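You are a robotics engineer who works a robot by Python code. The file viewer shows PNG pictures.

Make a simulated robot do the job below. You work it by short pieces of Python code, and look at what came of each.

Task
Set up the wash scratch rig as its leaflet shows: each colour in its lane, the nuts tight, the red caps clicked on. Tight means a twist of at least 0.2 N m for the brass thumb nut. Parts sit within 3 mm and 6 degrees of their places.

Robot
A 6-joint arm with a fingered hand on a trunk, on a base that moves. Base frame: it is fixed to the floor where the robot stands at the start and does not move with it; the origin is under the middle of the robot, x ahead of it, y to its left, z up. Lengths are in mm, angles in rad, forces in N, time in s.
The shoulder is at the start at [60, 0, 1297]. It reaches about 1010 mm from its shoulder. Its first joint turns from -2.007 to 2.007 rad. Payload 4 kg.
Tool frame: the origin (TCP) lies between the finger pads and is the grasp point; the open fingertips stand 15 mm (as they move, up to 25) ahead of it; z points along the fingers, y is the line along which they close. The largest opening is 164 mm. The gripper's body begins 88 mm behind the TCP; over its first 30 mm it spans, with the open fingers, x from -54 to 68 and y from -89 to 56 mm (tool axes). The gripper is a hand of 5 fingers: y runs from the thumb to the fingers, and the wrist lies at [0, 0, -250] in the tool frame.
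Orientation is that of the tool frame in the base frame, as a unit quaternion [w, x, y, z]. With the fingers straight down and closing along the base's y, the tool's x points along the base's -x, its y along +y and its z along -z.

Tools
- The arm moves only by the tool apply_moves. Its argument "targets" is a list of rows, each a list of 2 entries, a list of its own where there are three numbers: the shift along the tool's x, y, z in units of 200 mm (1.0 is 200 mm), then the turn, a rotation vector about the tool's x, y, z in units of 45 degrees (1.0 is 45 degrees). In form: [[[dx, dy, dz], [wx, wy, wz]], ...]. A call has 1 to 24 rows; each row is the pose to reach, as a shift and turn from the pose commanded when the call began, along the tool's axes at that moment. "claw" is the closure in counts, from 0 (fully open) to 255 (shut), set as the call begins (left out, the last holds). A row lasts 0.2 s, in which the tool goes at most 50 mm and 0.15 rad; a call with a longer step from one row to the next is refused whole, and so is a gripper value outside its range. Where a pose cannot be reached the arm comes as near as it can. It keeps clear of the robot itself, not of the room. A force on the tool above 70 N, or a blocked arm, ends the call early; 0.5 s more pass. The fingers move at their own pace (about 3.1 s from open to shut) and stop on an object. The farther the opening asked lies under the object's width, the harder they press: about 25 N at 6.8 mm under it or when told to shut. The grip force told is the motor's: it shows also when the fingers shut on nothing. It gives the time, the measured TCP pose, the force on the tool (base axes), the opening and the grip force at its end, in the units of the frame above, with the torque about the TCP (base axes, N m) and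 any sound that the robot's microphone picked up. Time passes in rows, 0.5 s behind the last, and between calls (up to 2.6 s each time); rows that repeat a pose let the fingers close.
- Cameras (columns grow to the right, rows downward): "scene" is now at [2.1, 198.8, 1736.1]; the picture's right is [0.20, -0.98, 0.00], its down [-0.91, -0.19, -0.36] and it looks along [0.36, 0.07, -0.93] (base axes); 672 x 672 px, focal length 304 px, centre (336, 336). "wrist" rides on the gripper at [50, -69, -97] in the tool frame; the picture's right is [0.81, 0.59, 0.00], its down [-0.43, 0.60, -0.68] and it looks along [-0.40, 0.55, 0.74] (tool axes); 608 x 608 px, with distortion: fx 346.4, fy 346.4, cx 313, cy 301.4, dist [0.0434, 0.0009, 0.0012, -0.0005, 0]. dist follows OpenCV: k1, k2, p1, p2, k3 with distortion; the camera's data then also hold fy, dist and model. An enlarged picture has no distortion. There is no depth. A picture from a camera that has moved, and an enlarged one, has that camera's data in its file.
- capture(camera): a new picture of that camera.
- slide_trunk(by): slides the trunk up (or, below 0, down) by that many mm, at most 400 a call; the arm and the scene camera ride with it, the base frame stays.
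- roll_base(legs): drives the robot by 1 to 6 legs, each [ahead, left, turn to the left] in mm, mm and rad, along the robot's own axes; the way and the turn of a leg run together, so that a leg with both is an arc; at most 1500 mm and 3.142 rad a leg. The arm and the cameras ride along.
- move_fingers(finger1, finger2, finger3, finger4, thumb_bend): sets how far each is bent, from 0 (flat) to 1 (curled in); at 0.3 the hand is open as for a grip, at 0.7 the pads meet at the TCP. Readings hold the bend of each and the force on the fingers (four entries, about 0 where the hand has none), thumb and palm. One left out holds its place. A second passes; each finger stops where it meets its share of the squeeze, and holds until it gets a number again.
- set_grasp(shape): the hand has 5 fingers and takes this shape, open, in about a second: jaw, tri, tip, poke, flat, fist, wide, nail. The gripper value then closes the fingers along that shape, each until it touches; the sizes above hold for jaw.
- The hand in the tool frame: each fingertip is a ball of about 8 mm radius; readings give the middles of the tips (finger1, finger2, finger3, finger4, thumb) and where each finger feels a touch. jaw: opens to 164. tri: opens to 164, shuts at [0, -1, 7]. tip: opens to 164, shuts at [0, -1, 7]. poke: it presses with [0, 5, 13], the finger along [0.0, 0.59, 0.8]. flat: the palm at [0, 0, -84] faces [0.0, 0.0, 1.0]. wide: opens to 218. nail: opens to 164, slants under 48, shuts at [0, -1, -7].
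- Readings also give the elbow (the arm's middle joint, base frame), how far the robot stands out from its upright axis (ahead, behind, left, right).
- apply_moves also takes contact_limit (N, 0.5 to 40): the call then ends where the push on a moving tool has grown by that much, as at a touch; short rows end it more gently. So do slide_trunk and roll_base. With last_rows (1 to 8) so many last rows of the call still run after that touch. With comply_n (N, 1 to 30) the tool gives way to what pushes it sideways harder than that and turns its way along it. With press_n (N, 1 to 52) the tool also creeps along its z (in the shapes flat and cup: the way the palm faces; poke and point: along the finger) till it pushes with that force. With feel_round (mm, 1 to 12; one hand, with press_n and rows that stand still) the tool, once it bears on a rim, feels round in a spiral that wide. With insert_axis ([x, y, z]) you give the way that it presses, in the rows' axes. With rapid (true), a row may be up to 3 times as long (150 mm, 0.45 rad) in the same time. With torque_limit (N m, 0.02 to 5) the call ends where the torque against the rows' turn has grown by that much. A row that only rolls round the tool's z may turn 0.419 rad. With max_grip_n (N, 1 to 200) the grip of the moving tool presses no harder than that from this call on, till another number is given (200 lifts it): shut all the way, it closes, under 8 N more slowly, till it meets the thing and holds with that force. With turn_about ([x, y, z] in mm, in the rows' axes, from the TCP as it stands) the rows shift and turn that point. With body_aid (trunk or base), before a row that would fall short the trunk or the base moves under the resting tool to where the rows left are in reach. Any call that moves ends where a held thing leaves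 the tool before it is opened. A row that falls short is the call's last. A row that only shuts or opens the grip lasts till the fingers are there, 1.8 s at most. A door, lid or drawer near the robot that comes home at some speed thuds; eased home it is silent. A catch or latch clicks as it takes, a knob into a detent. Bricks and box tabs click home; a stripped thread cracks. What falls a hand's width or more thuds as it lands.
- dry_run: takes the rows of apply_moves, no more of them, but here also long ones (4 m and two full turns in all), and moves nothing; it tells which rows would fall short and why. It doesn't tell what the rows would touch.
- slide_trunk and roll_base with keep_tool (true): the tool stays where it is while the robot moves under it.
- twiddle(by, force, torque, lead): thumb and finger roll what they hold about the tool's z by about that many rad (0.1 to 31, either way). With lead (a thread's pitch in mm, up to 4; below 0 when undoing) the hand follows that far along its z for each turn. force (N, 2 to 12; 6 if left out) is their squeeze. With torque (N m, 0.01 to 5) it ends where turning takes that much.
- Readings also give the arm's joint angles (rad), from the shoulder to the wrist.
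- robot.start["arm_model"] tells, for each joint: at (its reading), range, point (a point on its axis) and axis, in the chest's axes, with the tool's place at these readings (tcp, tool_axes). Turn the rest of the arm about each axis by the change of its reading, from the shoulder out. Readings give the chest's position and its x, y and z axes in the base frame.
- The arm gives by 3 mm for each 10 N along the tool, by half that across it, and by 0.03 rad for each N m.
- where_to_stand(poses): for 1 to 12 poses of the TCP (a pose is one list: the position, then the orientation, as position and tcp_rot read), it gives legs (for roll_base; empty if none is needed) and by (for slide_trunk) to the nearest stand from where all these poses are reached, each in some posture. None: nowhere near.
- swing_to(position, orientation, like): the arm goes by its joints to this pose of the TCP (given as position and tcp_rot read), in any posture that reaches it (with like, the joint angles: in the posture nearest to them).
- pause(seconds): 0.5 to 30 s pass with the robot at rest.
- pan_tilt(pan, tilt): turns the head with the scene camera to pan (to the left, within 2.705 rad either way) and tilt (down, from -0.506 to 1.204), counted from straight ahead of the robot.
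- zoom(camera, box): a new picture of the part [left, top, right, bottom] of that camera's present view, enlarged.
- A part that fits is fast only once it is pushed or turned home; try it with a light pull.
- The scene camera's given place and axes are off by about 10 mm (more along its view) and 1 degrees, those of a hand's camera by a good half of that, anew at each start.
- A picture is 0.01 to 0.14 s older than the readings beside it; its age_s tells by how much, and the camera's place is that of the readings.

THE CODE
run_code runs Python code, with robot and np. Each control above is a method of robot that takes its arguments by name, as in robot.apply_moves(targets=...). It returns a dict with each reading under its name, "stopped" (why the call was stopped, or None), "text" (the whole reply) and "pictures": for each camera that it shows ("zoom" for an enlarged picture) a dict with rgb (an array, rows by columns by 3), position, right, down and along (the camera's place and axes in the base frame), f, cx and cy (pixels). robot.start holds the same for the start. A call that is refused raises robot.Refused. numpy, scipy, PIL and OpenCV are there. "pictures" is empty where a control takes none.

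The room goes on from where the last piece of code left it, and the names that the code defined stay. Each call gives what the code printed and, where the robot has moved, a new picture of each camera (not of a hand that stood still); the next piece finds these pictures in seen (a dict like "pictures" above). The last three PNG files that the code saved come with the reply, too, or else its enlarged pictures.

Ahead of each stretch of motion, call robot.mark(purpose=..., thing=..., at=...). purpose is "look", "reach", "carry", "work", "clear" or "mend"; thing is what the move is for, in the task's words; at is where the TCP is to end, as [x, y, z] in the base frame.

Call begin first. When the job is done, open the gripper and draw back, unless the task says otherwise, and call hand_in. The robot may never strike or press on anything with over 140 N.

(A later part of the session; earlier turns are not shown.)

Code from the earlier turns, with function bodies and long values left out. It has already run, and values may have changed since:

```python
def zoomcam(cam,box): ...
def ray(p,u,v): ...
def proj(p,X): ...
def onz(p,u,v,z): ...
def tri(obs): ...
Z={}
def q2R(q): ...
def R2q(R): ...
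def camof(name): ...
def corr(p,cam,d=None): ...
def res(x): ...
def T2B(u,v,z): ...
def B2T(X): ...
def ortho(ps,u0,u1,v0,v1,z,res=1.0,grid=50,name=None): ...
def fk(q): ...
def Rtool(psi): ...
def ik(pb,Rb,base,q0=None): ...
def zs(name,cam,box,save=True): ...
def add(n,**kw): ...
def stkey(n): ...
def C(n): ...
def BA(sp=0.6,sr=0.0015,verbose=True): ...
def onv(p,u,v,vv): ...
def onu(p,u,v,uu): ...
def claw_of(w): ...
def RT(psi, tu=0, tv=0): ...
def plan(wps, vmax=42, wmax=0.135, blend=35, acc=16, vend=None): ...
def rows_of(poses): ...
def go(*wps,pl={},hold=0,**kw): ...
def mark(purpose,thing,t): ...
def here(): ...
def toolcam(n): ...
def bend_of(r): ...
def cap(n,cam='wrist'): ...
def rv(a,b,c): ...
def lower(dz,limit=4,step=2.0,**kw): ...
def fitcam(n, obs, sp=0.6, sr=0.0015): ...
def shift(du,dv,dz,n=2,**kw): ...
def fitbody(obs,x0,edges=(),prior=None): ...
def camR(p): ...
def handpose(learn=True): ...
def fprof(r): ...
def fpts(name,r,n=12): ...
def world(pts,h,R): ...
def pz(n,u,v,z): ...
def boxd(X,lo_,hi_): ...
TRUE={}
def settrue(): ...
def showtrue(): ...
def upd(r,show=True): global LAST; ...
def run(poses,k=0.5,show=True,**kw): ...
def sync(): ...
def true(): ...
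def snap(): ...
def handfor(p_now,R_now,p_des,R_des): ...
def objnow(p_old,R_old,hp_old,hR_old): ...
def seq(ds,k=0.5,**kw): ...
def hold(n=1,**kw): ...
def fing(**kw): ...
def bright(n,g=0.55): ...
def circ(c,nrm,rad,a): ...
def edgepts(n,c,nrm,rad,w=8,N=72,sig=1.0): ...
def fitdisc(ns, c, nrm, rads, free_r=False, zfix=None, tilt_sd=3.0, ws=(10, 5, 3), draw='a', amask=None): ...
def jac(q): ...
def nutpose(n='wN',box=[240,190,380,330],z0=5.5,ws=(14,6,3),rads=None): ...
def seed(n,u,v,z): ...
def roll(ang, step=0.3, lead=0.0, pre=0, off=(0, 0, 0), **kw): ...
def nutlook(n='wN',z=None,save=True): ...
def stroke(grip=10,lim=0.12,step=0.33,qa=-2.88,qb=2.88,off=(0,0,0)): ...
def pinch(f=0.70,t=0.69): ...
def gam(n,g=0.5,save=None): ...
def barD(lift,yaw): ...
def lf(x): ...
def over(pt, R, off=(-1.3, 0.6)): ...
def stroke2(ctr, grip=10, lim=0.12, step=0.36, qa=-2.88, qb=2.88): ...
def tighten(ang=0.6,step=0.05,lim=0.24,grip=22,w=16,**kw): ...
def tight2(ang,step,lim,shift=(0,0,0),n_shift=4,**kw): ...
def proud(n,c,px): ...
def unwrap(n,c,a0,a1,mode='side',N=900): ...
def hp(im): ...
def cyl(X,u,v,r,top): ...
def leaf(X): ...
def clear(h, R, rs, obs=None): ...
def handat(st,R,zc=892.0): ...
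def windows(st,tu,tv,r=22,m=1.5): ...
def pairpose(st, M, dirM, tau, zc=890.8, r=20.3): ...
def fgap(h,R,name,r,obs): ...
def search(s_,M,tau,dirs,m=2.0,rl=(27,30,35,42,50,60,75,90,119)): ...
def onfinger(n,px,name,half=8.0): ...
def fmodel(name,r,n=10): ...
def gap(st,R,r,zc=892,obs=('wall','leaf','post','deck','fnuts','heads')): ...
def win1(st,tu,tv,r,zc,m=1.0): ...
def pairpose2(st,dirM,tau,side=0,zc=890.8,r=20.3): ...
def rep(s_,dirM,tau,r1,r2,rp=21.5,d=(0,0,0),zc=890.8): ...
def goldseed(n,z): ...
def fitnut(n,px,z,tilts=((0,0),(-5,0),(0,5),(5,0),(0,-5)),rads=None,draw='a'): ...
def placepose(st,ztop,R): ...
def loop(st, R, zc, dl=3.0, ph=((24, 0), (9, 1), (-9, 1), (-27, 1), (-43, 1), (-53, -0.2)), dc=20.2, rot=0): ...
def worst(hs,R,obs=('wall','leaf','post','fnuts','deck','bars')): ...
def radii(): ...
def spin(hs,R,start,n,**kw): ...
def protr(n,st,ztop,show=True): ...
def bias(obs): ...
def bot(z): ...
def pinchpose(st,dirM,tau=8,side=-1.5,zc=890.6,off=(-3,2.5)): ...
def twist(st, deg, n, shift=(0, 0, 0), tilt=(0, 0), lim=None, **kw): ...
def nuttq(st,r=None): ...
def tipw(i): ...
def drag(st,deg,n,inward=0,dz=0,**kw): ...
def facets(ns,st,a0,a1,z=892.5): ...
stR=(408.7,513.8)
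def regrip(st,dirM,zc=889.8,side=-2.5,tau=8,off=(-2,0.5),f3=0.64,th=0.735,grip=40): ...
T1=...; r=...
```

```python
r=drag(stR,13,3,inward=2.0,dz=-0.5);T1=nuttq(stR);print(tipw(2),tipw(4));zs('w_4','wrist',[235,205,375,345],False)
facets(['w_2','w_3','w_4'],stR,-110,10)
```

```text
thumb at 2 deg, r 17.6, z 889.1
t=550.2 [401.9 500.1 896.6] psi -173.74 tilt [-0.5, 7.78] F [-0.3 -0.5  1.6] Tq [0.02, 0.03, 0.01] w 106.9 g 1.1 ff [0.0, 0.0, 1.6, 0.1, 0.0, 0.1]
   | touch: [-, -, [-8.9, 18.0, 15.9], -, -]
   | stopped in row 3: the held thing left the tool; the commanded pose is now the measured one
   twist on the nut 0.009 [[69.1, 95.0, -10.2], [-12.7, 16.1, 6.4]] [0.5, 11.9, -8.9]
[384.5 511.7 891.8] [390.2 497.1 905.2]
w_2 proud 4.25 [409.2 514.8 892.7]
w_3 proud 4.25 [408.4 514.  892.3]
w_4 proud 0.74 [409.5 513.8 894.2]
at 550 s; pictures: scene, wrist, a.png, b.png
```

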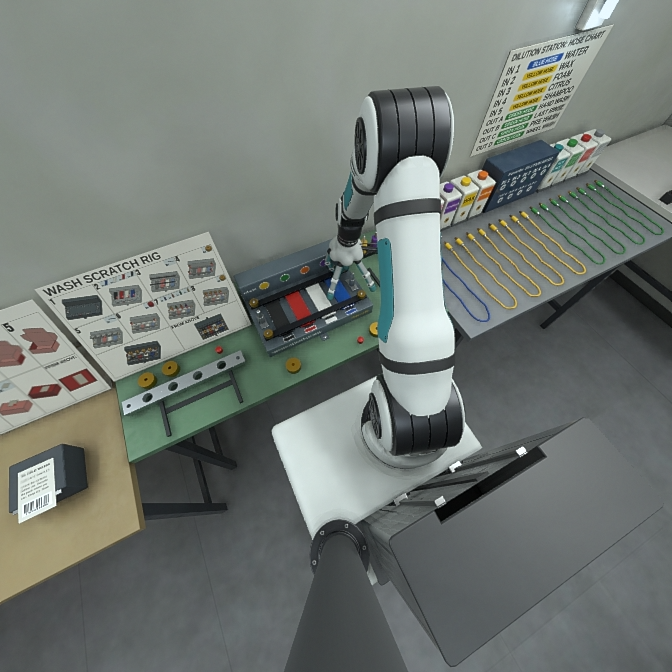

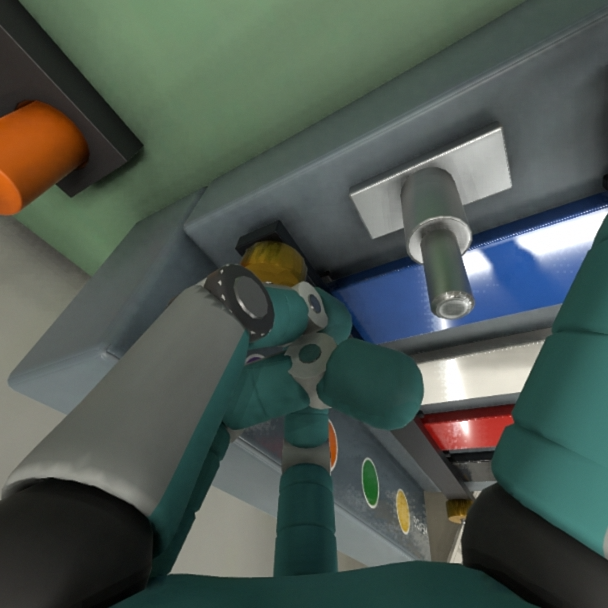

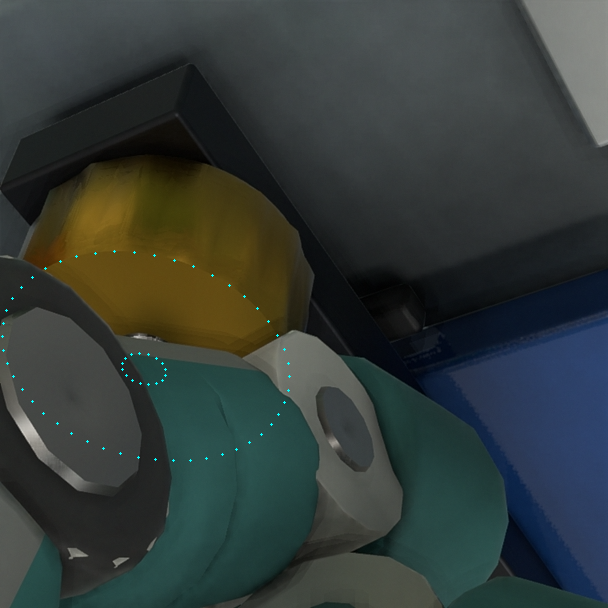

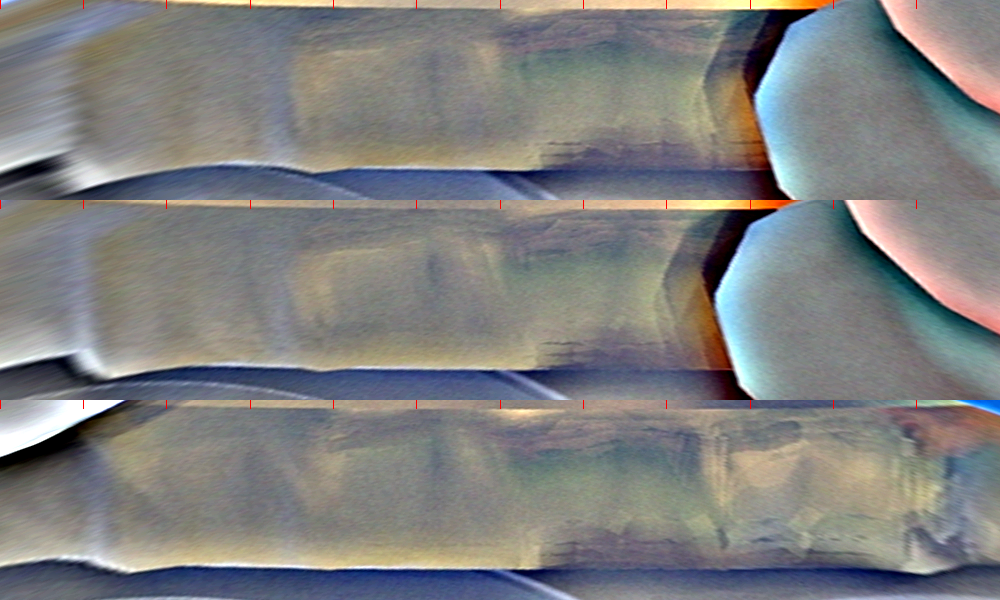

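```python
mark('clear','rear-right thumb nut',(402,497,935))
sync()
r=go((402,499,915),(398,495,940),pl=dict(vmax=16,acc=8,vend=16,blend=6))
mark('reach','rear-left thumb nut',(102,510,897))
fing(thumb_bend=0.625,finger3=0.605)
stL=(98.8,512.1)
h,R=pinchpose(stL,102,tau=9,side=-2.5,zc=889.8,off=(-2,0.5))
r=go((360,490,958),(140,497,958,R),(h[0],h[1]-4,940),(h[0],h[1]-1,911),pl=dict(vmax=40,acc=12,vend=6,blend=25));print(r['fingertips'])
zs('w_0','wrist',[235,175,375,315],False);h_,c=protr('w_0',stL,893);print(TRUE['R'].T@(c-TRUE['p']))
print(clear(h,R,dict(f1=119,f2=119,f4=-1,f3=28,th=23.5),['wall','leaf','post','fnuts','bars','deck']))
```

```text
t=551.5 [397.8 494.1 936.3] psi -173.81 tilt [-0.46, 7.68] F [ 0.9  1.2 -0.4] Tq [0.0, -0.02, -0.01] w 106.9 g 0.0 ff [0.0, 0.0, 0.0, 0.0, 0.0, 0.0]
   err [-0.2 -0.9 -3.7] [-0.1, -0.04, -0.08]
t=552.6 [398.1 493.8 936.5] psi -173.82 tilt [-0.47, 7.7] F [0.7 1.2 0.4] Tq [0.01, 0.01, 0.0] w 99.2 g 0.1 ff [0.0, 0.0, 0.0, 0.1, 0.1, 0.0]
   | mean force: [0.06, 0.0, 0.18]
   tips [[112.6, -36.3, -10.6], [69.1, 95.0, -10.2], [-16.5, 22.3, 7.8], [19.9, 7.3, -46.7], [-0.3, -22.4, 6.5]] [0.0, 0.0, 0.6, 1.0, 0.62]
t=556.2 [ 99.2 510.5 911. ] psi -150.18 tilt [-4.18, 8.41] F [0.2 0.5 0.1] Tq [-0.01, 0.02, -0.02] w 99.1 g 0.0 ff [0.0, 0.0, 0.0, 0.1, 0.1, 0.1]
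   err [-1.5  1.9  0. ] [0.12, -0.1, -0.15]
[[112.6, -36.3, -10.6], [69.1, 95.0, -10.2], [-16.5, 22.3, 7.8], [19.9, 7.3, -46.7], [0.7, -23.5, 5.5]]
  nut [ 97.8 513.4 893. ] inl 0.96 stud proud by 3.80
[-0.3 -0.  18.3]
{'wall': (5.2, 'th'), 'leaf': (4.1, 'f3'), 'post': (23.9, 'f4'), 'fnuts': (27.2, 'f2'), 'bars': (0.9, 'th'), 'deck': (9.7, 'th')}
at 556 s; pictures: scene, wrist, a.png
```

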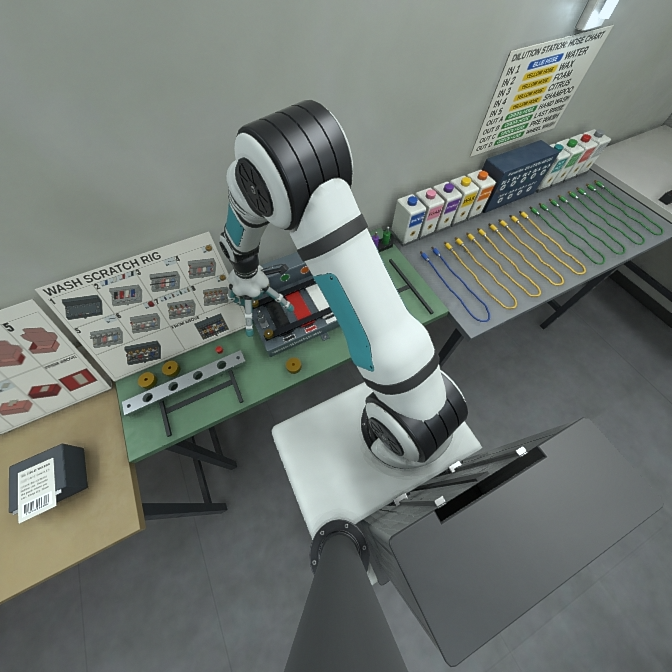

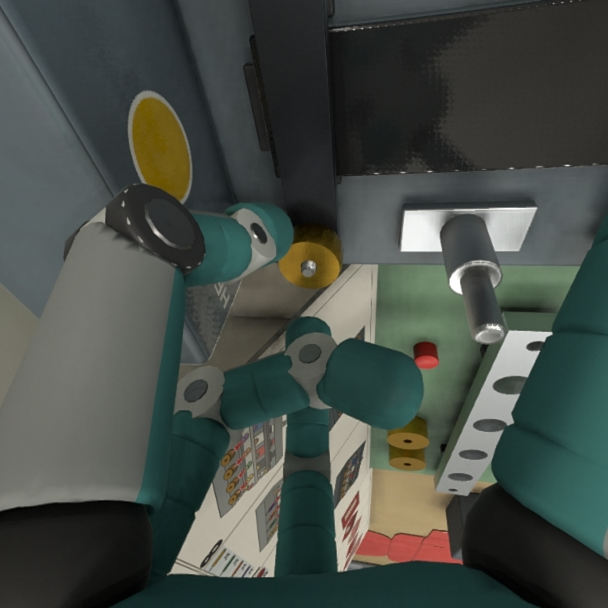

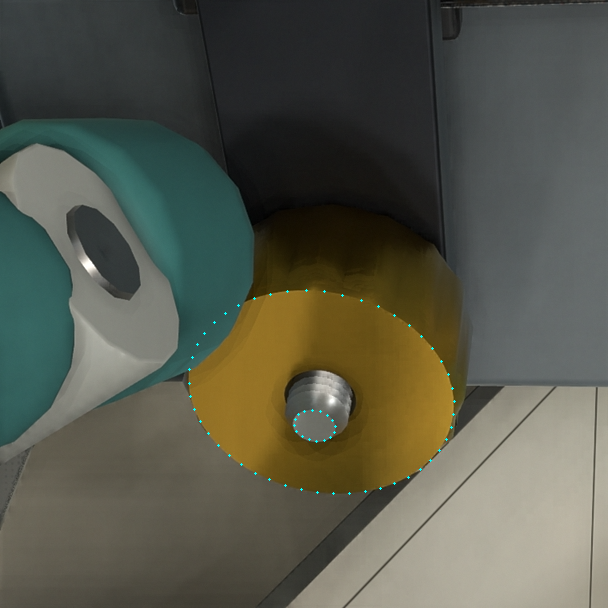

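```python
stL=(98.3,512.6)
h,R=pinchpose(stL,102,tau=9,side=-2.5,zc=890.7,off=(-2,0.5))
r=go((*h,R),pl=dict(vmax=5,acc=5),contact_limit=4,max_grip_n=40);print(tipw(2),tipw(4))
mark('work','rear-left thumb nut',(102,505,897))
zs('w_0','wrist',[235,205,375,345],False)
r=fing(thumb_bend=0.715,finger3=0.64);print(r.get('touch'),tipw(2),tipw(4))
r=twist(stL,12,3,shift=(-1.0,-3,-0.3));T1=nuttq(stL);zs('w_1','wrist',[235,205,375,345],False);print(tipw(2),tipw(4))
if not r['stopped'] and T1<0.15:
    r=drag(stL,22,4,inward=0.5);T1=nuttq(stL);print(tipw(2),tipw(4))
zs('w_2','wrist',[235,205,375,345],False)
facets(['w_0','w_1','w_2'],stL,-110,10,893)
```

```text
t=557.3 [ 99.6 508.6 897.3] psi -150.27 tilt [-4.1, 8.37] F [ 0.3 -0.2  0.7] Tq [-0.05, -0.03, 0.01] w 99.1 g 0.0 ff [0.0, 0.1, 0.0, 0.0, 0.1, 0.1]
   err [-0.7 -1.5  0. ] [0.08, -0.16, -0.24]
[ 71.6 512.8 892.1] [119.9 520.5 892. ]
t=558.6 [105.5 512.4 899.5] psi -150.42 tilt [-3.89, 8.62] F [14.4  7.   3. ] Tq [0.09, -0.11, -0.03] w 101.2 g 17.4 ff [0.0, 0.0, 9.3, 0.1, 25.6, 0.0]
   | mean force: [6.47, -2.1, 3.73]
   | touch: [-, -, [-10.3, 16.2, 7.3], -, [-1.3, -8.0, 9.2]]
   tips [[112.6, -36.3, -10.6], [69.1, 95.0, -10.2], [-13.2, 19.9, 8.1], [19.9, 7.3, -46.7], [-0.4, -11.8, 9.7]] [0.0, 0.0, 0.62, 1.0, 0.7]
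[None, None, [-10.3, 16.2, 7.3], None, [-1.3, -8.0, 9.2]] [ 81.1 515.1 893.4] [114.9 520.  890.2]
t=559.6 [106.1 508.5 898.1] psi -162.21 tilt [-2.31, 9.43] F [16.   9.7  2.3] Tq [0.09, -0.14, -0.04] w 101.3 g 18.1 ff [0.0, 0.0, 9.5, 0.0, 27.5, 0.0]
   | touch: [-, -, [-12.6, 16.2, 6.3], -, [-0.5, -8.3, 9.1]]
   err [ 1.8  0.6 -1.1] [0.19, 0.26, 0.22]
   twist on the nut 0.102 [[69.1, 95.0, -10.2], [-16.0, 18.7, 8.5]] [0.4, -11.6, 7.8]
[ 83.1 519.2 892.2] [117.  512.9 890.5]
   thumb at 1 deg, r 18.7, z 890.5
t=560.7 [104.1 503.2 897.6] psi -162.51 tilt [-2.08, 9.39] F [19.2 12.8  2.9] Tq [0.1, -0.22, -0.16] w 101.3 g 19.8 ff [0.0, 0.0, 10.9, 0.0, 28.6, 0.1]
   | touch: [-, -, [-19.1, 12.9, 7.9], -, [-0.8, -8.6, 9.0]]
   err [-0.3  1.5 -0.5] [-0.06, -0.18, -0.3]
   twist on the nut 0.094 [[69.1, 95.0, -10.2], [-23.6, 16.1, 8.4]] [0.4, -11.6, 7.8]
[ 81.4 521.9 893. ] [115.  507.6 890. ]
w_0 proud 3.89 [ 98.  512.9 892.5]
w_1 proud 3.80 [ 99.  512.  892.1]
w_2 proud 3.86 [ 97.6 512.8 891.6]
at 561 s; pictures: scene, wrist, a.png, b.png
```

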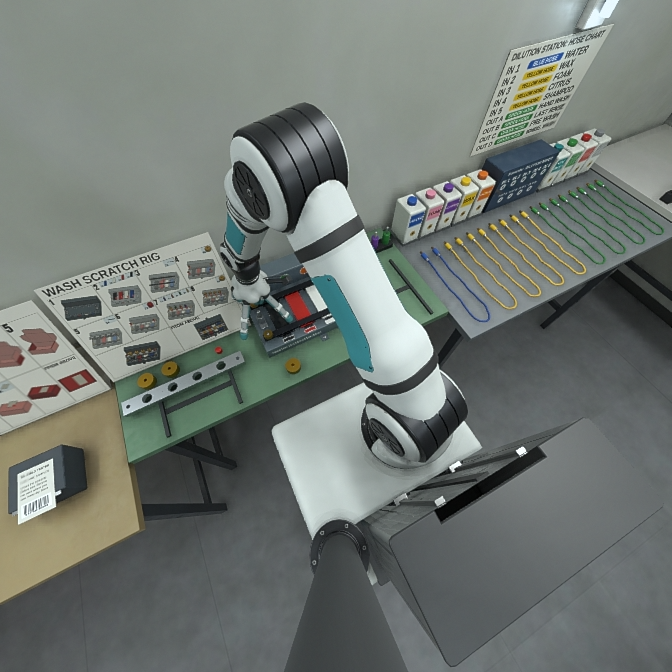

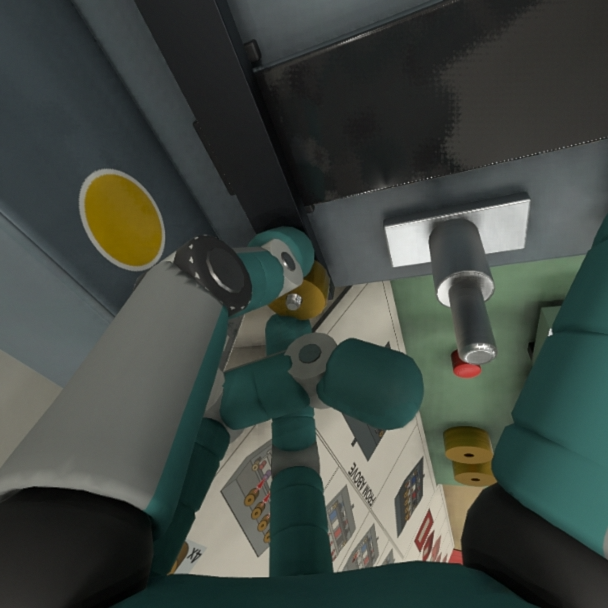

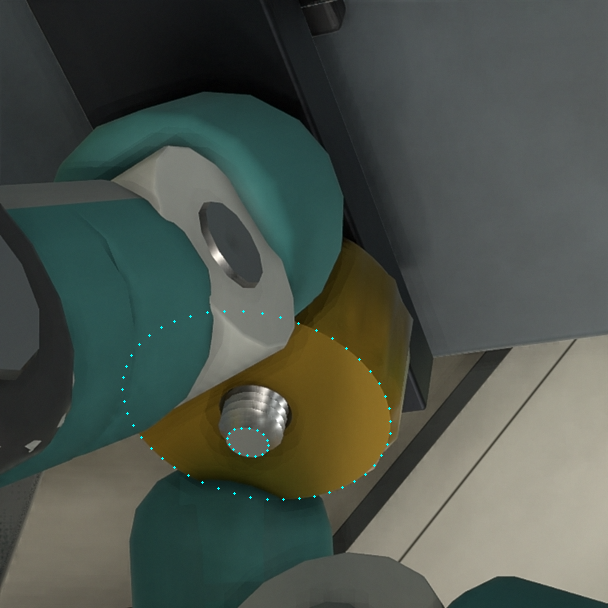

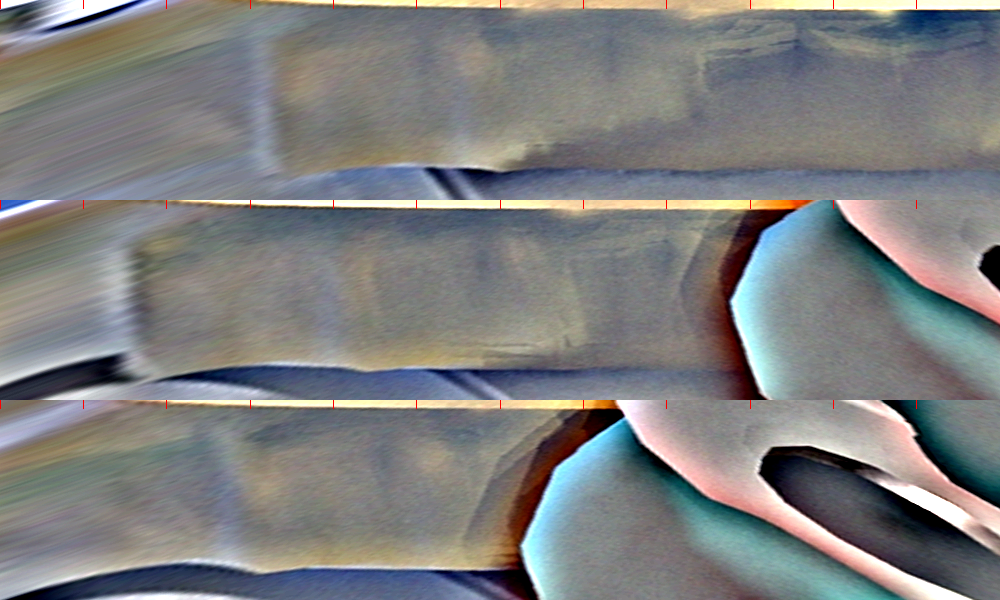

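```python
r=fing(finger3=0.59);nuttq(stL)
r=drag(stL,20,4,inward=0.5);T1=nuttq(stL);print(tipw(2),tipw(4))
zs('w_3','wrist',[215,205,355,345],False)
facets(['w_2','w_3'],stL,-130,-10,892.5)
```

```text
t=561.9 [ 95.6 497.7 899. ] psi -161.93 tilt [-2.5, 8.92] F [-5.  -2.7  4.9] Tq [0.01, 0.05, 0.02] w 104.7 g 3.7 ff [0.1, 0.0, 0.0, 0.1, 6.7, 0.0]
   | mean force: [6.19, -3.77, 1.37]
   | touch: [-, -, -, -, [-4.8, 2.8, 4.7]]
   tips [[112.6, -36.3, -10.6], [69.1, 95.0, -10.2], [-19.6, 21.1, 7.6], [19.9, 7.3, -46.7], [0.2, 5.9, -1.9]] [0.0, 0.0, 0.6, 1.0, 0.8]
   twist on the nut -0.048 [[69.1, 95.0, -10.2], [-19.6, 21.1, 7.6]] [0.2, 5.9, -1.9]
   thumb at -113 deg, r 20.9, z 901.0
t=563.4 [ 91.4 494.3 903. ] psi -162.02 tilt [-2.47, 8.52] F [ -5.6 -17.9  13.3] Tq [-0.07, 0.06, 0.02] w 102.6 g 11.1 ff [0.0, 0.1, 0.0, 0.0, 23.0, 0.1]
   | touch: [-, -, -, -, [-5.4, -2.7, 8.9]]
   err [ 1.5 -5.7  3.7] [-0.39, -0.12, -0.07]
   twist on the nut 0.042 [[69.1, 95.0, -10.2], [-21.4, 21.1, 7.7]] [0.3, -2.0, 1.0]
[ 64.4 509.1 898.5] [ 93.3 494.8 901.9]
w_2 proud 3.86 [ 97.5 512.8 891.6]
w_3 proud -0.85 [ 96.1 515.  888.8]
at 564 s; pictures: scene, wrist, a.png, b.png
```

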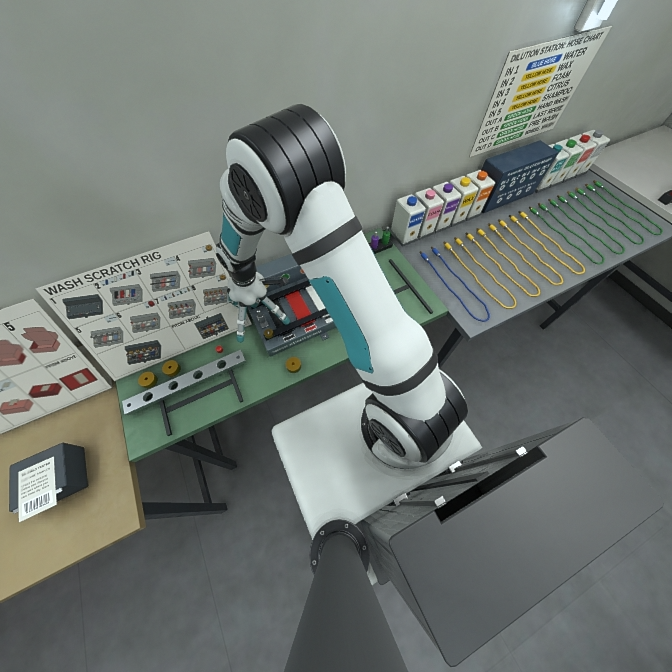

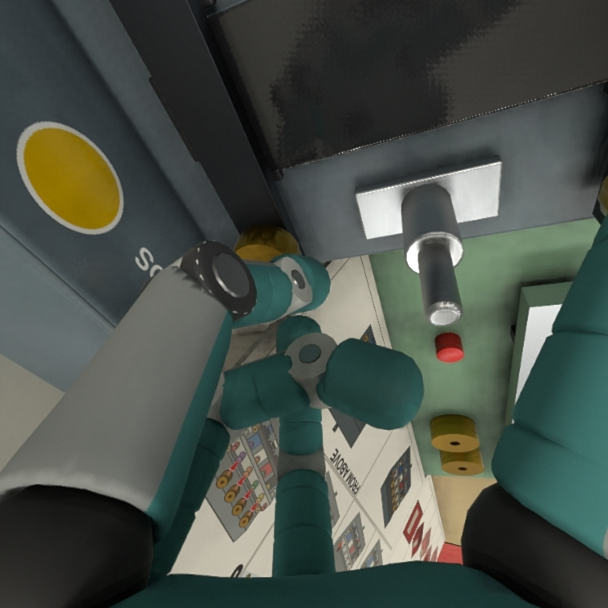

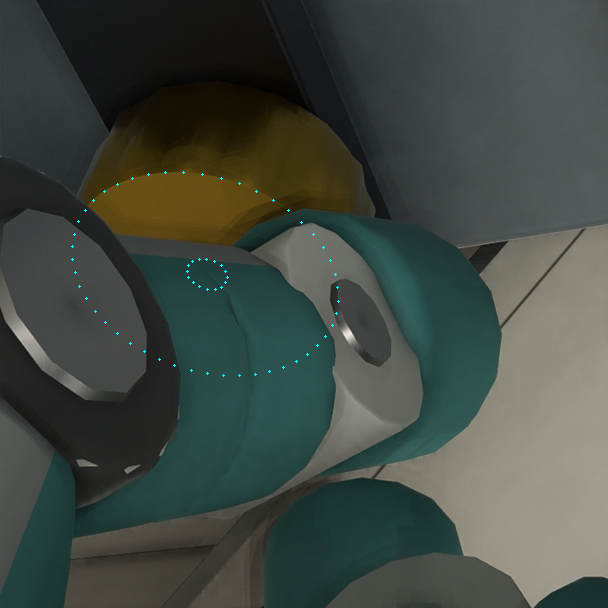

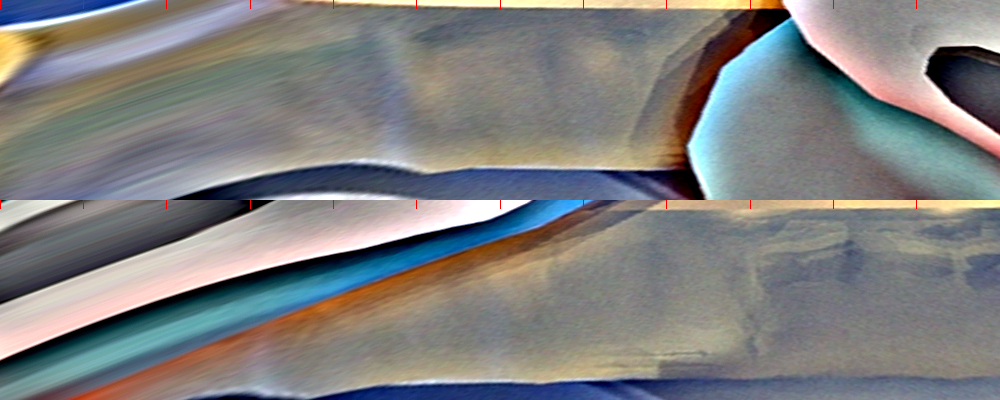

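```python
sync()
r=seq([(0,-3,4),(1,-4,10),(4,-2,15)],k=0);sync()
fing(thumb_bend=0.625,finger3=0.605)
h,R=pinchpose(stL,102,tau=9,side=-2.5,zc=890.7,off=(-2,0.5))
r=go((*(h+[0,0,13]),R),pl=dict(vmax=8,acc=8));print(r['fingertips'])
if r['fingertips'][4][1]<-21:
    r=go((*h,R),pl=dict(vmax=5,acc=5),contact_limit=4)
zs('w_0','wrist',[235,205,375,345],False);h_,c=protr('w_0',stL,892.5);print(TRUE['R'].T@(c-TRUE['p']),tipw(2),tipw(4))
```

```text
t=567.4 [ 97.1 501.9 912.6] psi -162.11 tilt [-2.49, 8.92] F [0.5 0.3 0.8] Tq [0.0, -0.02, 0.05] w 100.2 g 0.6 ff [0.0, 0.0, 0.1, 0.0, 1.2, 0.0]
   | touch: [-, -, -, -, [0.4, -17.1, 17.2]]
   err [ 2.9  9.2 -5.8] [0.19, -0.1, -0.07]
t=568.5 [ 96.8 501.5 912.6] psi -162.10 tilt [-2.5, 8.93] F [ 0.5 -0.3  0.8] Tq [-0.01, -0.05, 0.0] w 99.6 g 0.0 ff [0.0, 0.0, 0.0, 0.1, 0.0, 0.0]
   | mean force: [-0.13, 0.13, 0.17]
   tips [[112.6, -36.3, -10.6], [69.1, 95.0, -10.2], [-17.4, 22.9, 7.5], [19.9, 7.3, -46.7], [0.4, -24.1, 7.1]] [0.0, 0.0, 0.6, 1.0, 0.63]
t=569.2 [100.6 508.9 908.8] psi -150.12 tilt [-4.12, 7.98] F [-0.1  0.6  0. ] Tq [-0.0, -0.01, 0.02] w 99.6 g 0.0 ff [0.0, 0.0, 0.1, 0.1, 0.1, 0.0]
   err [ 0.3 -1.3 -1.5] [-0.31, -0.17, -0.09]
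[[112.6, -36.3, -10.6], [69.1, 95.0, -10.2], [-17.4, 22.9, 7.5], [19.9, 7.3, -46.7], [0.4, -24.1, 7.1]]
t=570.2 [100.8 510.4 898. ] psi -150.25 tilt [-4.05, 8.03] F [-0.2 -1.3  1.6] Tq [-0.03, -0.03, -0.03] w 99.6 g 0.8 ff [0.0, 0.1, 0.0, 0.0, 1.1, 0.0]
   | touch: [-, -, -, -, [4.8, -24.6, 15.8]]
   err [0.6 0.3 0.7] [-0.27, -0.23, -0.22]
  nut [100.  512.2 893.3] inl 0.95 stud proud by 4.04
[-1.2 -0.2  4.9] [ 71.9 515.  893.1] [121.5 523.1 891.1]
at 570 s; pictures: scene, wrist, a.png
```

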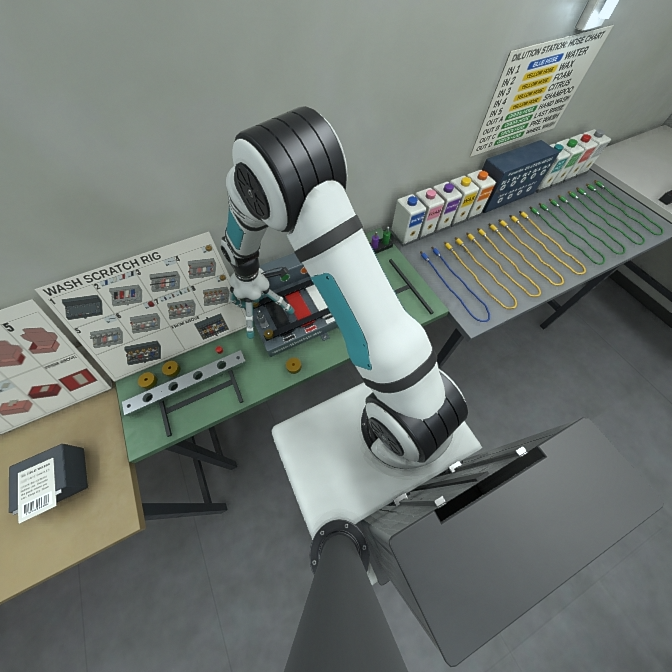

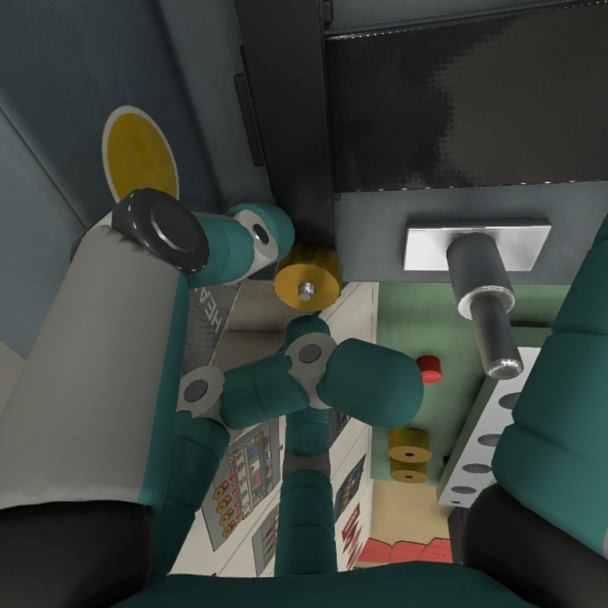

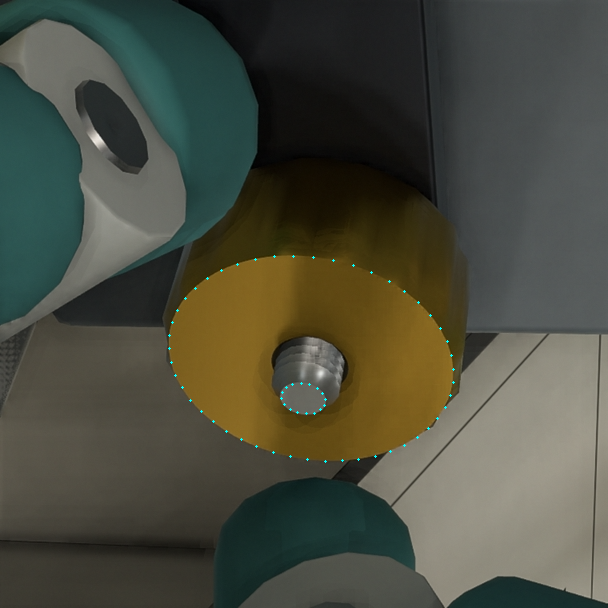

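```python
stL=(99.0,512.4)
r=fing(thumb_bend=0.715,finger3=0.64);print(r.get('touch'),tipw(2),tipw(4))
zs('w_1','wrist',[235,205,375,345],False)
r=twist(stL,13,3,shift=(-1.0,-3,-0.3));T1=nuttq(stL);zs('w_2','wrist',[235,205,375,345],False);print(tipw(2),tipw(4))
if not r['stopped'] and T1<0.2:
    r=drag(stL,10,3,inward=1.0);T1=nuttq(stL);print(tipw(2),tipw(4))
zs('w_3','wrist',[235,205,375,345],False)
facets(['w_0','w_1','w_2','w_3'],stL,-110,10,893)
```

```text
t=571.4 [100.1 511.4 899.5] psi -149.79 tilt [-4.19, 8.58] F [3.6 2.1 4.8] Tq [0.04, -0.15, -0.05] w 100.1 g 5.8 ff [0.1, 0.0, 2.4, 0.0, 9.8, 0.0]
   | mean force: [3.31, -0.61, 3.61]
   | touch: [-, -, [-8.9, 10.8, 6.9], -, [2.5, -16.1, 14.4]]
   tips [[112.6, -36.3, -10.6], [69.1, 95.0, -10.2], [-11.4, 16.2, 7.4], [19.9, 7.3, -46.7], [-0.1, -18.1, 8.8]] [0.0, 0.0, 0.64, 1.0, 0.67]
[None, None, [-8.9, 10.8, 6.9], None, [2.5, -16.1, 14.4]] [ 79.9 514.1 893.9] [115.  521.9 891.1]
t=572.5 [ 97.6 511.2 899.4] psi -162.83 tilt [-1.94, 9.56] F [2.3 6.  5.1] Tq [0.1, -0.12, 0.13] w 100.0 g 6.2 ff [0.1, 0.0, 1.3, 0.0, 10.4, 0.0]
   | touch: [-, -, [-28.7, 27.3, -2.0], -, [2.1, -16.7, 13.7]]
   err [-1.2  3.   0.2] [0.25, -0.2, -0.03]
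   twist on the nut 0.124 [[69.1, 95.0, -10.2], [-13.7, 15.1, 6.6]] [-0.3, -18.7, 8.8]
[ 78.9 520.7 894.9] [115.1 518.4 891.1]
   thumb at 21 deg, r 17.2, z 891.1
t=573.2 [ 99.7 512.1 900.2] psi -162.69 tilt [-1.93, 9.69] F [ 2.7  1.5 -0.5] Tq [0.02, -0.04, 0.01] w 100.0 g 2.2 ff [0.0, 0.0, 0.2, 0.0, 3.8, 0.0]
   | touch: [-, -, -, -, [1.1, -12.8, 9.2]]
   | stopped in row 2: the held thing left the tool; the commanded pose is now the measured one
   twist on the nut 0.012 [[69.1, 95.0, -10.2], [-10.9, 17.6, 5.6]] [-0.3, -18.7, 8.8]
[ 79.5 518.1 896.3] [117.1 519.4 891.9]
w_0 proud 4.04 [100.  512.2 893.3]
w_1 proud 4.01 [ 98.2 512.6 893. ]
w_2 proud 3.98 [ 97.5 512.4 892.6]
w_3 proud 3.98 [ 99.1 512.9 893.1]
at 573 s; pictures: scene, wrist, a.png, b.png
```

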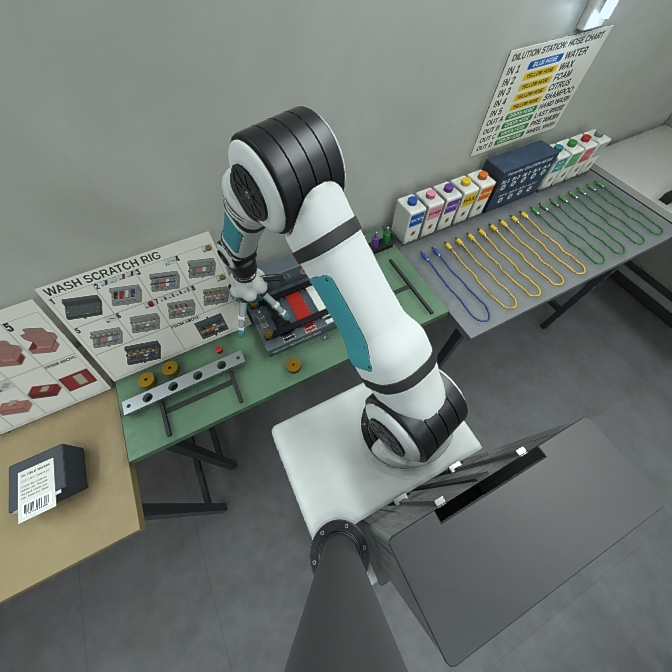

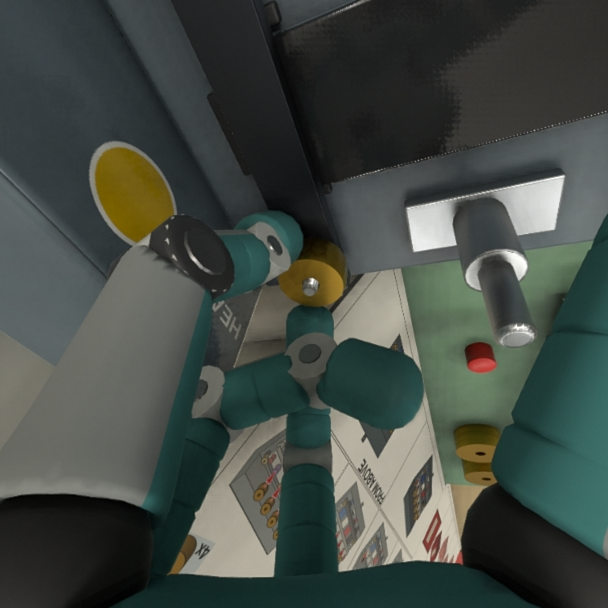

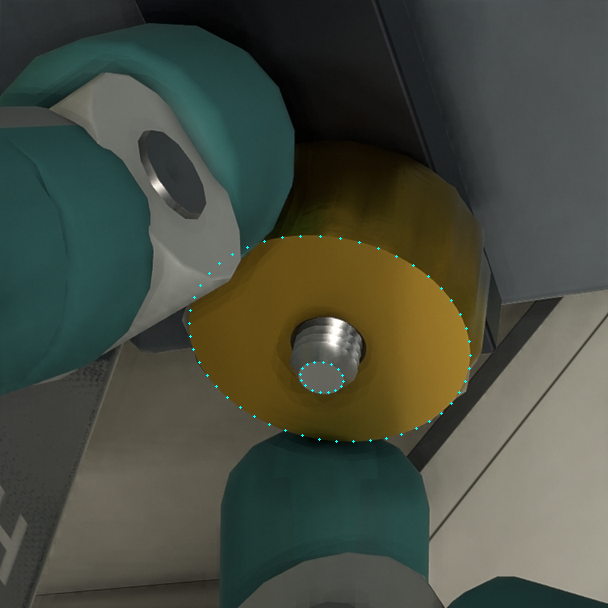

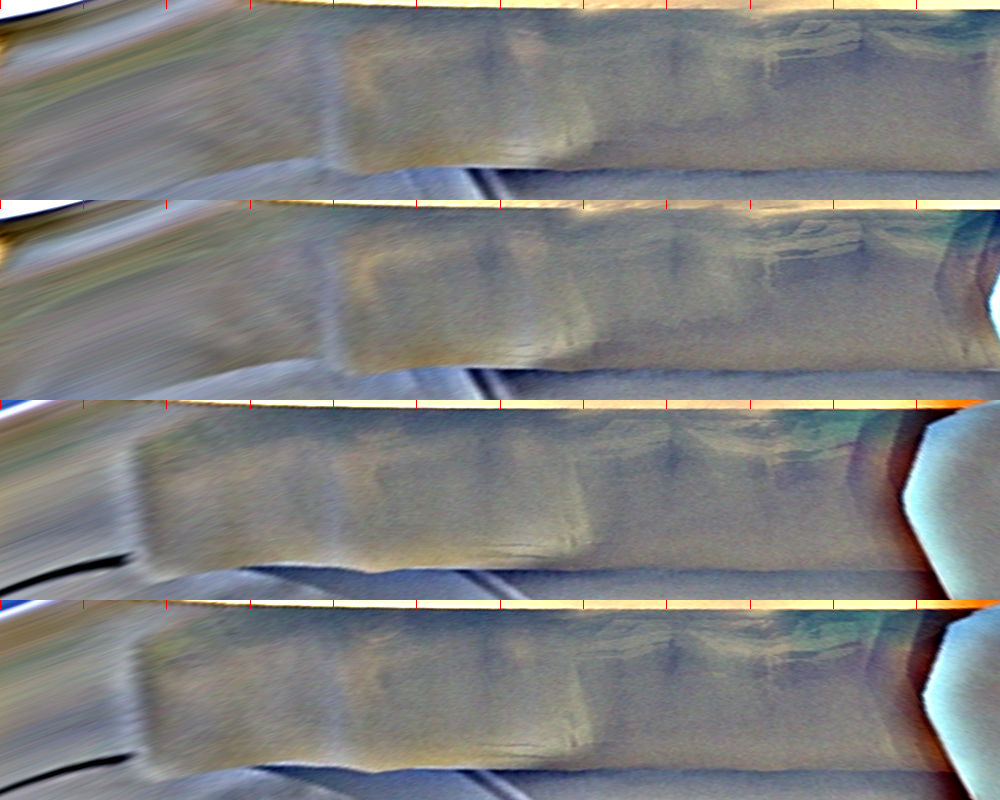

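```python
fing(thumb_bend=0.628,finger3=0.61);sync()
h,R=pinchpose(stL,102,tau=9,side=-0.5,zc=891.3,off=(-2,0.5))
r=go((*h,R),pl=dict(vmax=6,acc=6));print(h,tipw(2),tipw(4),r['fingertips'])
zs('w_0','wrist',[235,205,375,345],False);h_,c=protr('w_0',stL,893);print(TRUE['R'].T@(c-TRUE['p']))
```

```text
t=577.4 [ 98.8 510.9 898.4] psi -162.74 tilt [-1.97, 9.51] F [ 0.4 -0.9  0.1] Tq [0.01, 0.01, 0.05] w 99.0 g 0.0 ff [0.0, 0.0, 0.9, 0.0, 0.0, 0.1]
   | mean force: [0.76, -0.19, 0.23]
   | touch: [-, -, [-25.8, 27.7, 4.4], -, -]
   tips [[112.6, -36.3, -10.6], [69.1, 95.0, -10.2], [-16.0, 22.3, 4.8], [19.9, 7.3, -46.7], [0.1, -25.1, 7.8]] [0.0, 0.0, 0.61, 1.0, 0.62]
t=578.3 [101.3 509.5 899.1] psi -150.28 tilt [-2.53, 8.78] F [ 0.   0.1 -0.2] Tq [-0.02, 0.01, -0.04] w 99.1 g 0.0 ff [0.1, 0.0, 0.0, 0.0, 0.0, 0.0]
   err [ 0.6 -0.4  1.2] [0.08, 0.2, -0.1]
[100.7 509.9 897.9] [ 73.4 513.3 893.7] [123.  522.3 893.5] [[112.6, -36.3, -10.6], [69.1, 95.0, -10.2], [-16.2, 22.5, 7.2], [19.9, 7.3, -46.7], [0.6, -25.0, 6.6]]
  nut [ 98.9 512.7 893.7] inl 0.95 stud proud by 4.04
[-3.1  0.6  6. ]
at 578 s; pictures: scene, wrist, a.png
```

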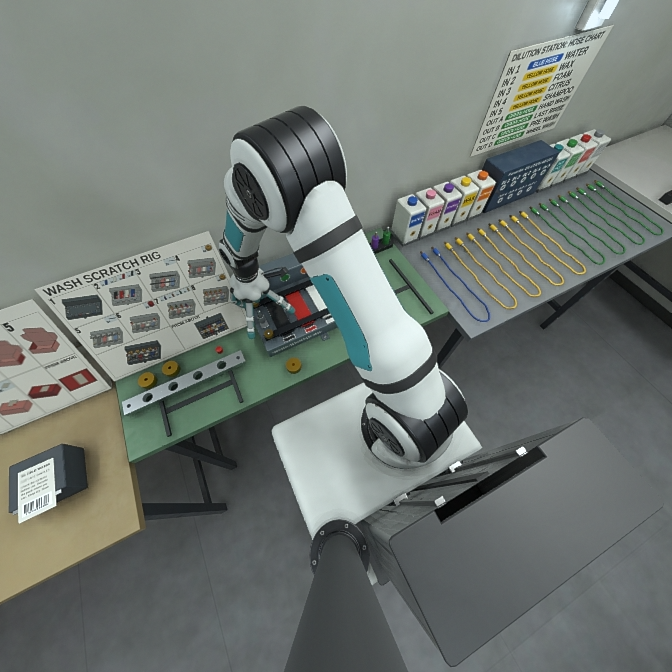

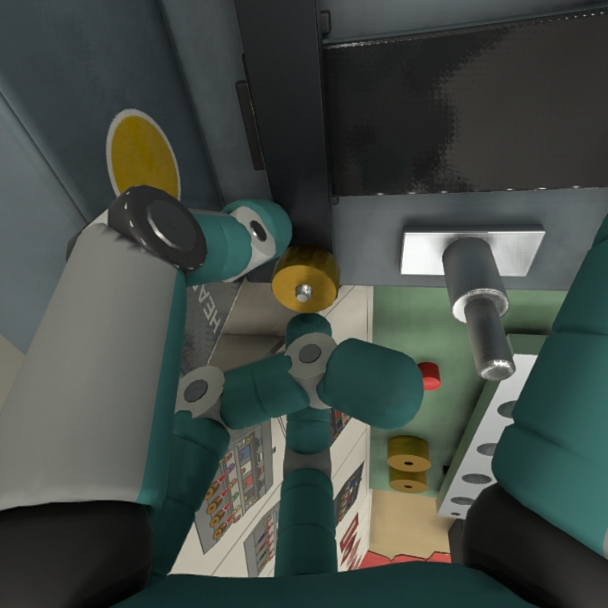

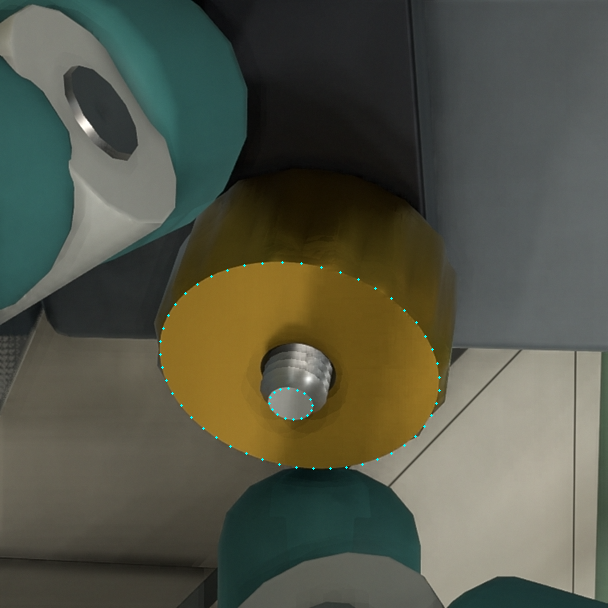

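```python
sync()
r=seq([(-0.5,0.5,-1.2)],k=0);print(tipw(2),tipw(4))
r=fing(thumb_bend=0.715,finger3=0.64);print(r.get('touch'),tipw(2),tipw(4))
zs('w_1','wrist',[235,205,375,345],False)
if r['finger forces'][4]>18:
    r=twist(stL,12,3,shift=(-1.0,-3,-0.3));T1=nuttq(stL);zs('w_2','wrist',[235,205,375,345],False);print(tipw(2),tipw(4))
    facets(['w_0','w_1','w_2'],stL,-110,10,893)
```

```text
t=578.7 [102.5 509.2 896.2] psi -150.29 tilt [-2.52, 8.7] F [-0.5  0.5  0.5] Tq [0.02, -0.01, 0.0] w 99.0 g 0.1 ff [0.0, 0.1, 0.0, 0.0, 0.0, 0.0]
   err [ 1.7 -0.7 -1.8] [-0.09, -0.01, -0.01]
[ 74.6 513.  890.7] [124.2 522.1 890.5]
t=580.0 [105.1 512.7 899.5] psi -150.37 tilt [-2.29, 9.0] F [12.   5.8  2.6] Tq [0.07, -0.11, 0.04] w 101.4 g 16.7 ff [0.0, 0.1, 9.8, 0.1, 24.4, 0.0]
   | mean force: [4.89, -1.67, 3.48]
   | touch: [-, -, [-9.5, 16.1, 6.3], -, [0.0, -7.4, 9.9]]
   tips [[112.6, -36.3, -10.6], [69.1, 95.0, -10.2], [-13.6, 19.5, 8.1], [19.9, 7.3, -46.7], [-0.1, -11.8, 8.6]] [0.0, 0.0, 0.62, 1.0, 0.7]
[None, None, [-9.5, 16.1, 6.3], None, [0.0, -7.4, 9.9]] [ 81.1 516.  892.7] [114.9 520.  891.5]
t=581.0 [104.6 511.2 898.5] psi -162.15 tilt [-0.23, 9.49] F [16.9  9.   3.5] Tq [0.12, -0.16, 0.06] w 101.2 g 18.1 ff [0.0, 0.1, 8.0, 0.0, 28.7, 0.0]
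   | touch: [-, -, [-11.3, 13.9, 6.9], -, [0.0, -8.2, 10.2]]
   err [ 0.6  2.7 -0.7] [0.21, -0.18, 0.23]
   twist on the nut 0.131 [[69.1, 95.0, -10.2], [-13.6, 19.5, 7.2]] [-0.2, -13.3, 9.0]
[ 81.8 519.1 892.6] [117.1 516.9 890.2]
w_0 proud 4.04 [ 98.9 512.7 893.7]
w_1 proud 4.01 [ 98.5 512.4 893.1]
w_2 proud 4.01 [ 99.  513.1 892.3]
at 581 s; pictures: scene, wrist, a.png, b.png
```

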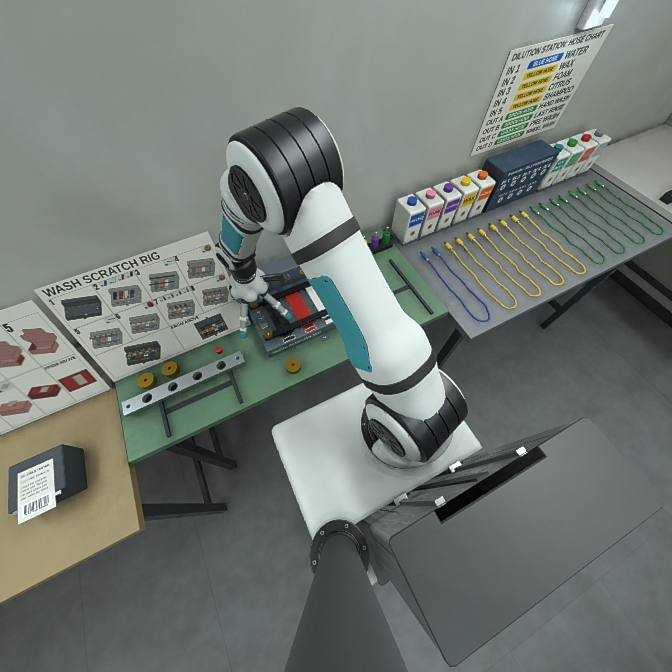

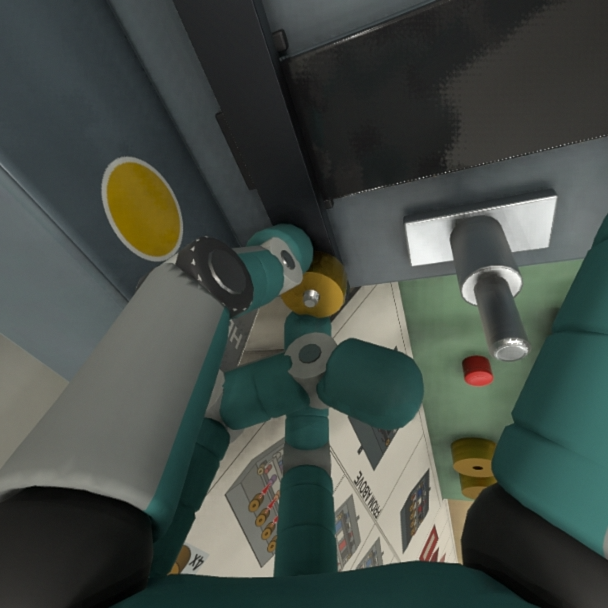

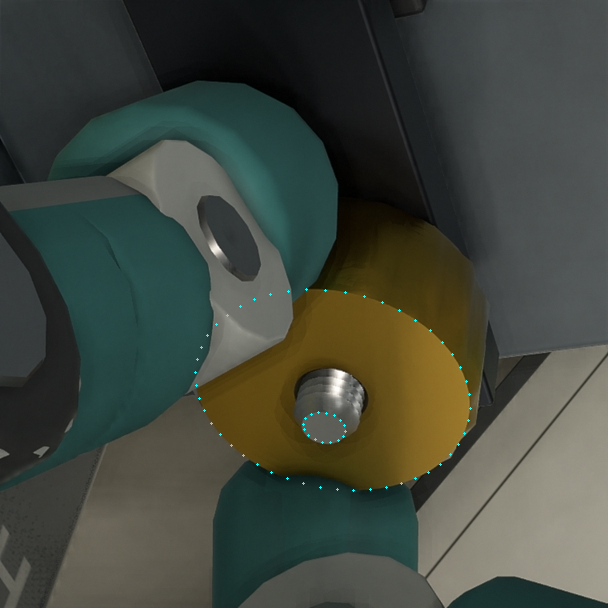

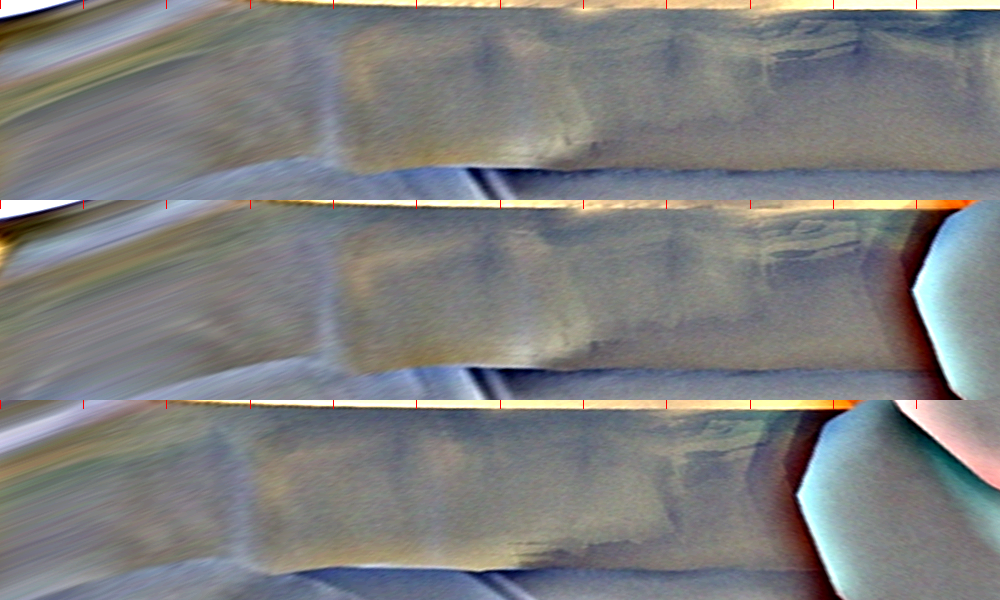

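```python
import inspect
print(true())
print(nuttq(stL))
```

```text
[104.6 511.2 898.5]
   twist on the nut 0.131 [[69.1, 95.0, -10.2], [-13.6, 19.5, 7.2]] [-0.2, -13.3, 9.0]
0.13112653699726595
at 581 s; pictures: none, as the robot has not moved
```

```python
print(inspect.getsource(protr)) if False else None
print([k for k in Z.keys() if k.startswith('w')][-12:])
print(tipw(4),tipw(2))
px=pz('wN',stL[0],stL[1],892) if 'wN' in Z else None
cap('wA'); print(pz('wA',stL[0],stL[1],892))
```

```text
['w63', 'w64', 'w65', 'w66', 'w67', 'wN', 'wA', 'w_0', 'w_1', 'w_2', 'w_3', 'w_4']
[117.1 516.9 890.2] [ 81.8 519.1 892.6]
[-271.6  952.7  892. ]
at 581 s; pictures: none, as the robot has not moved
```

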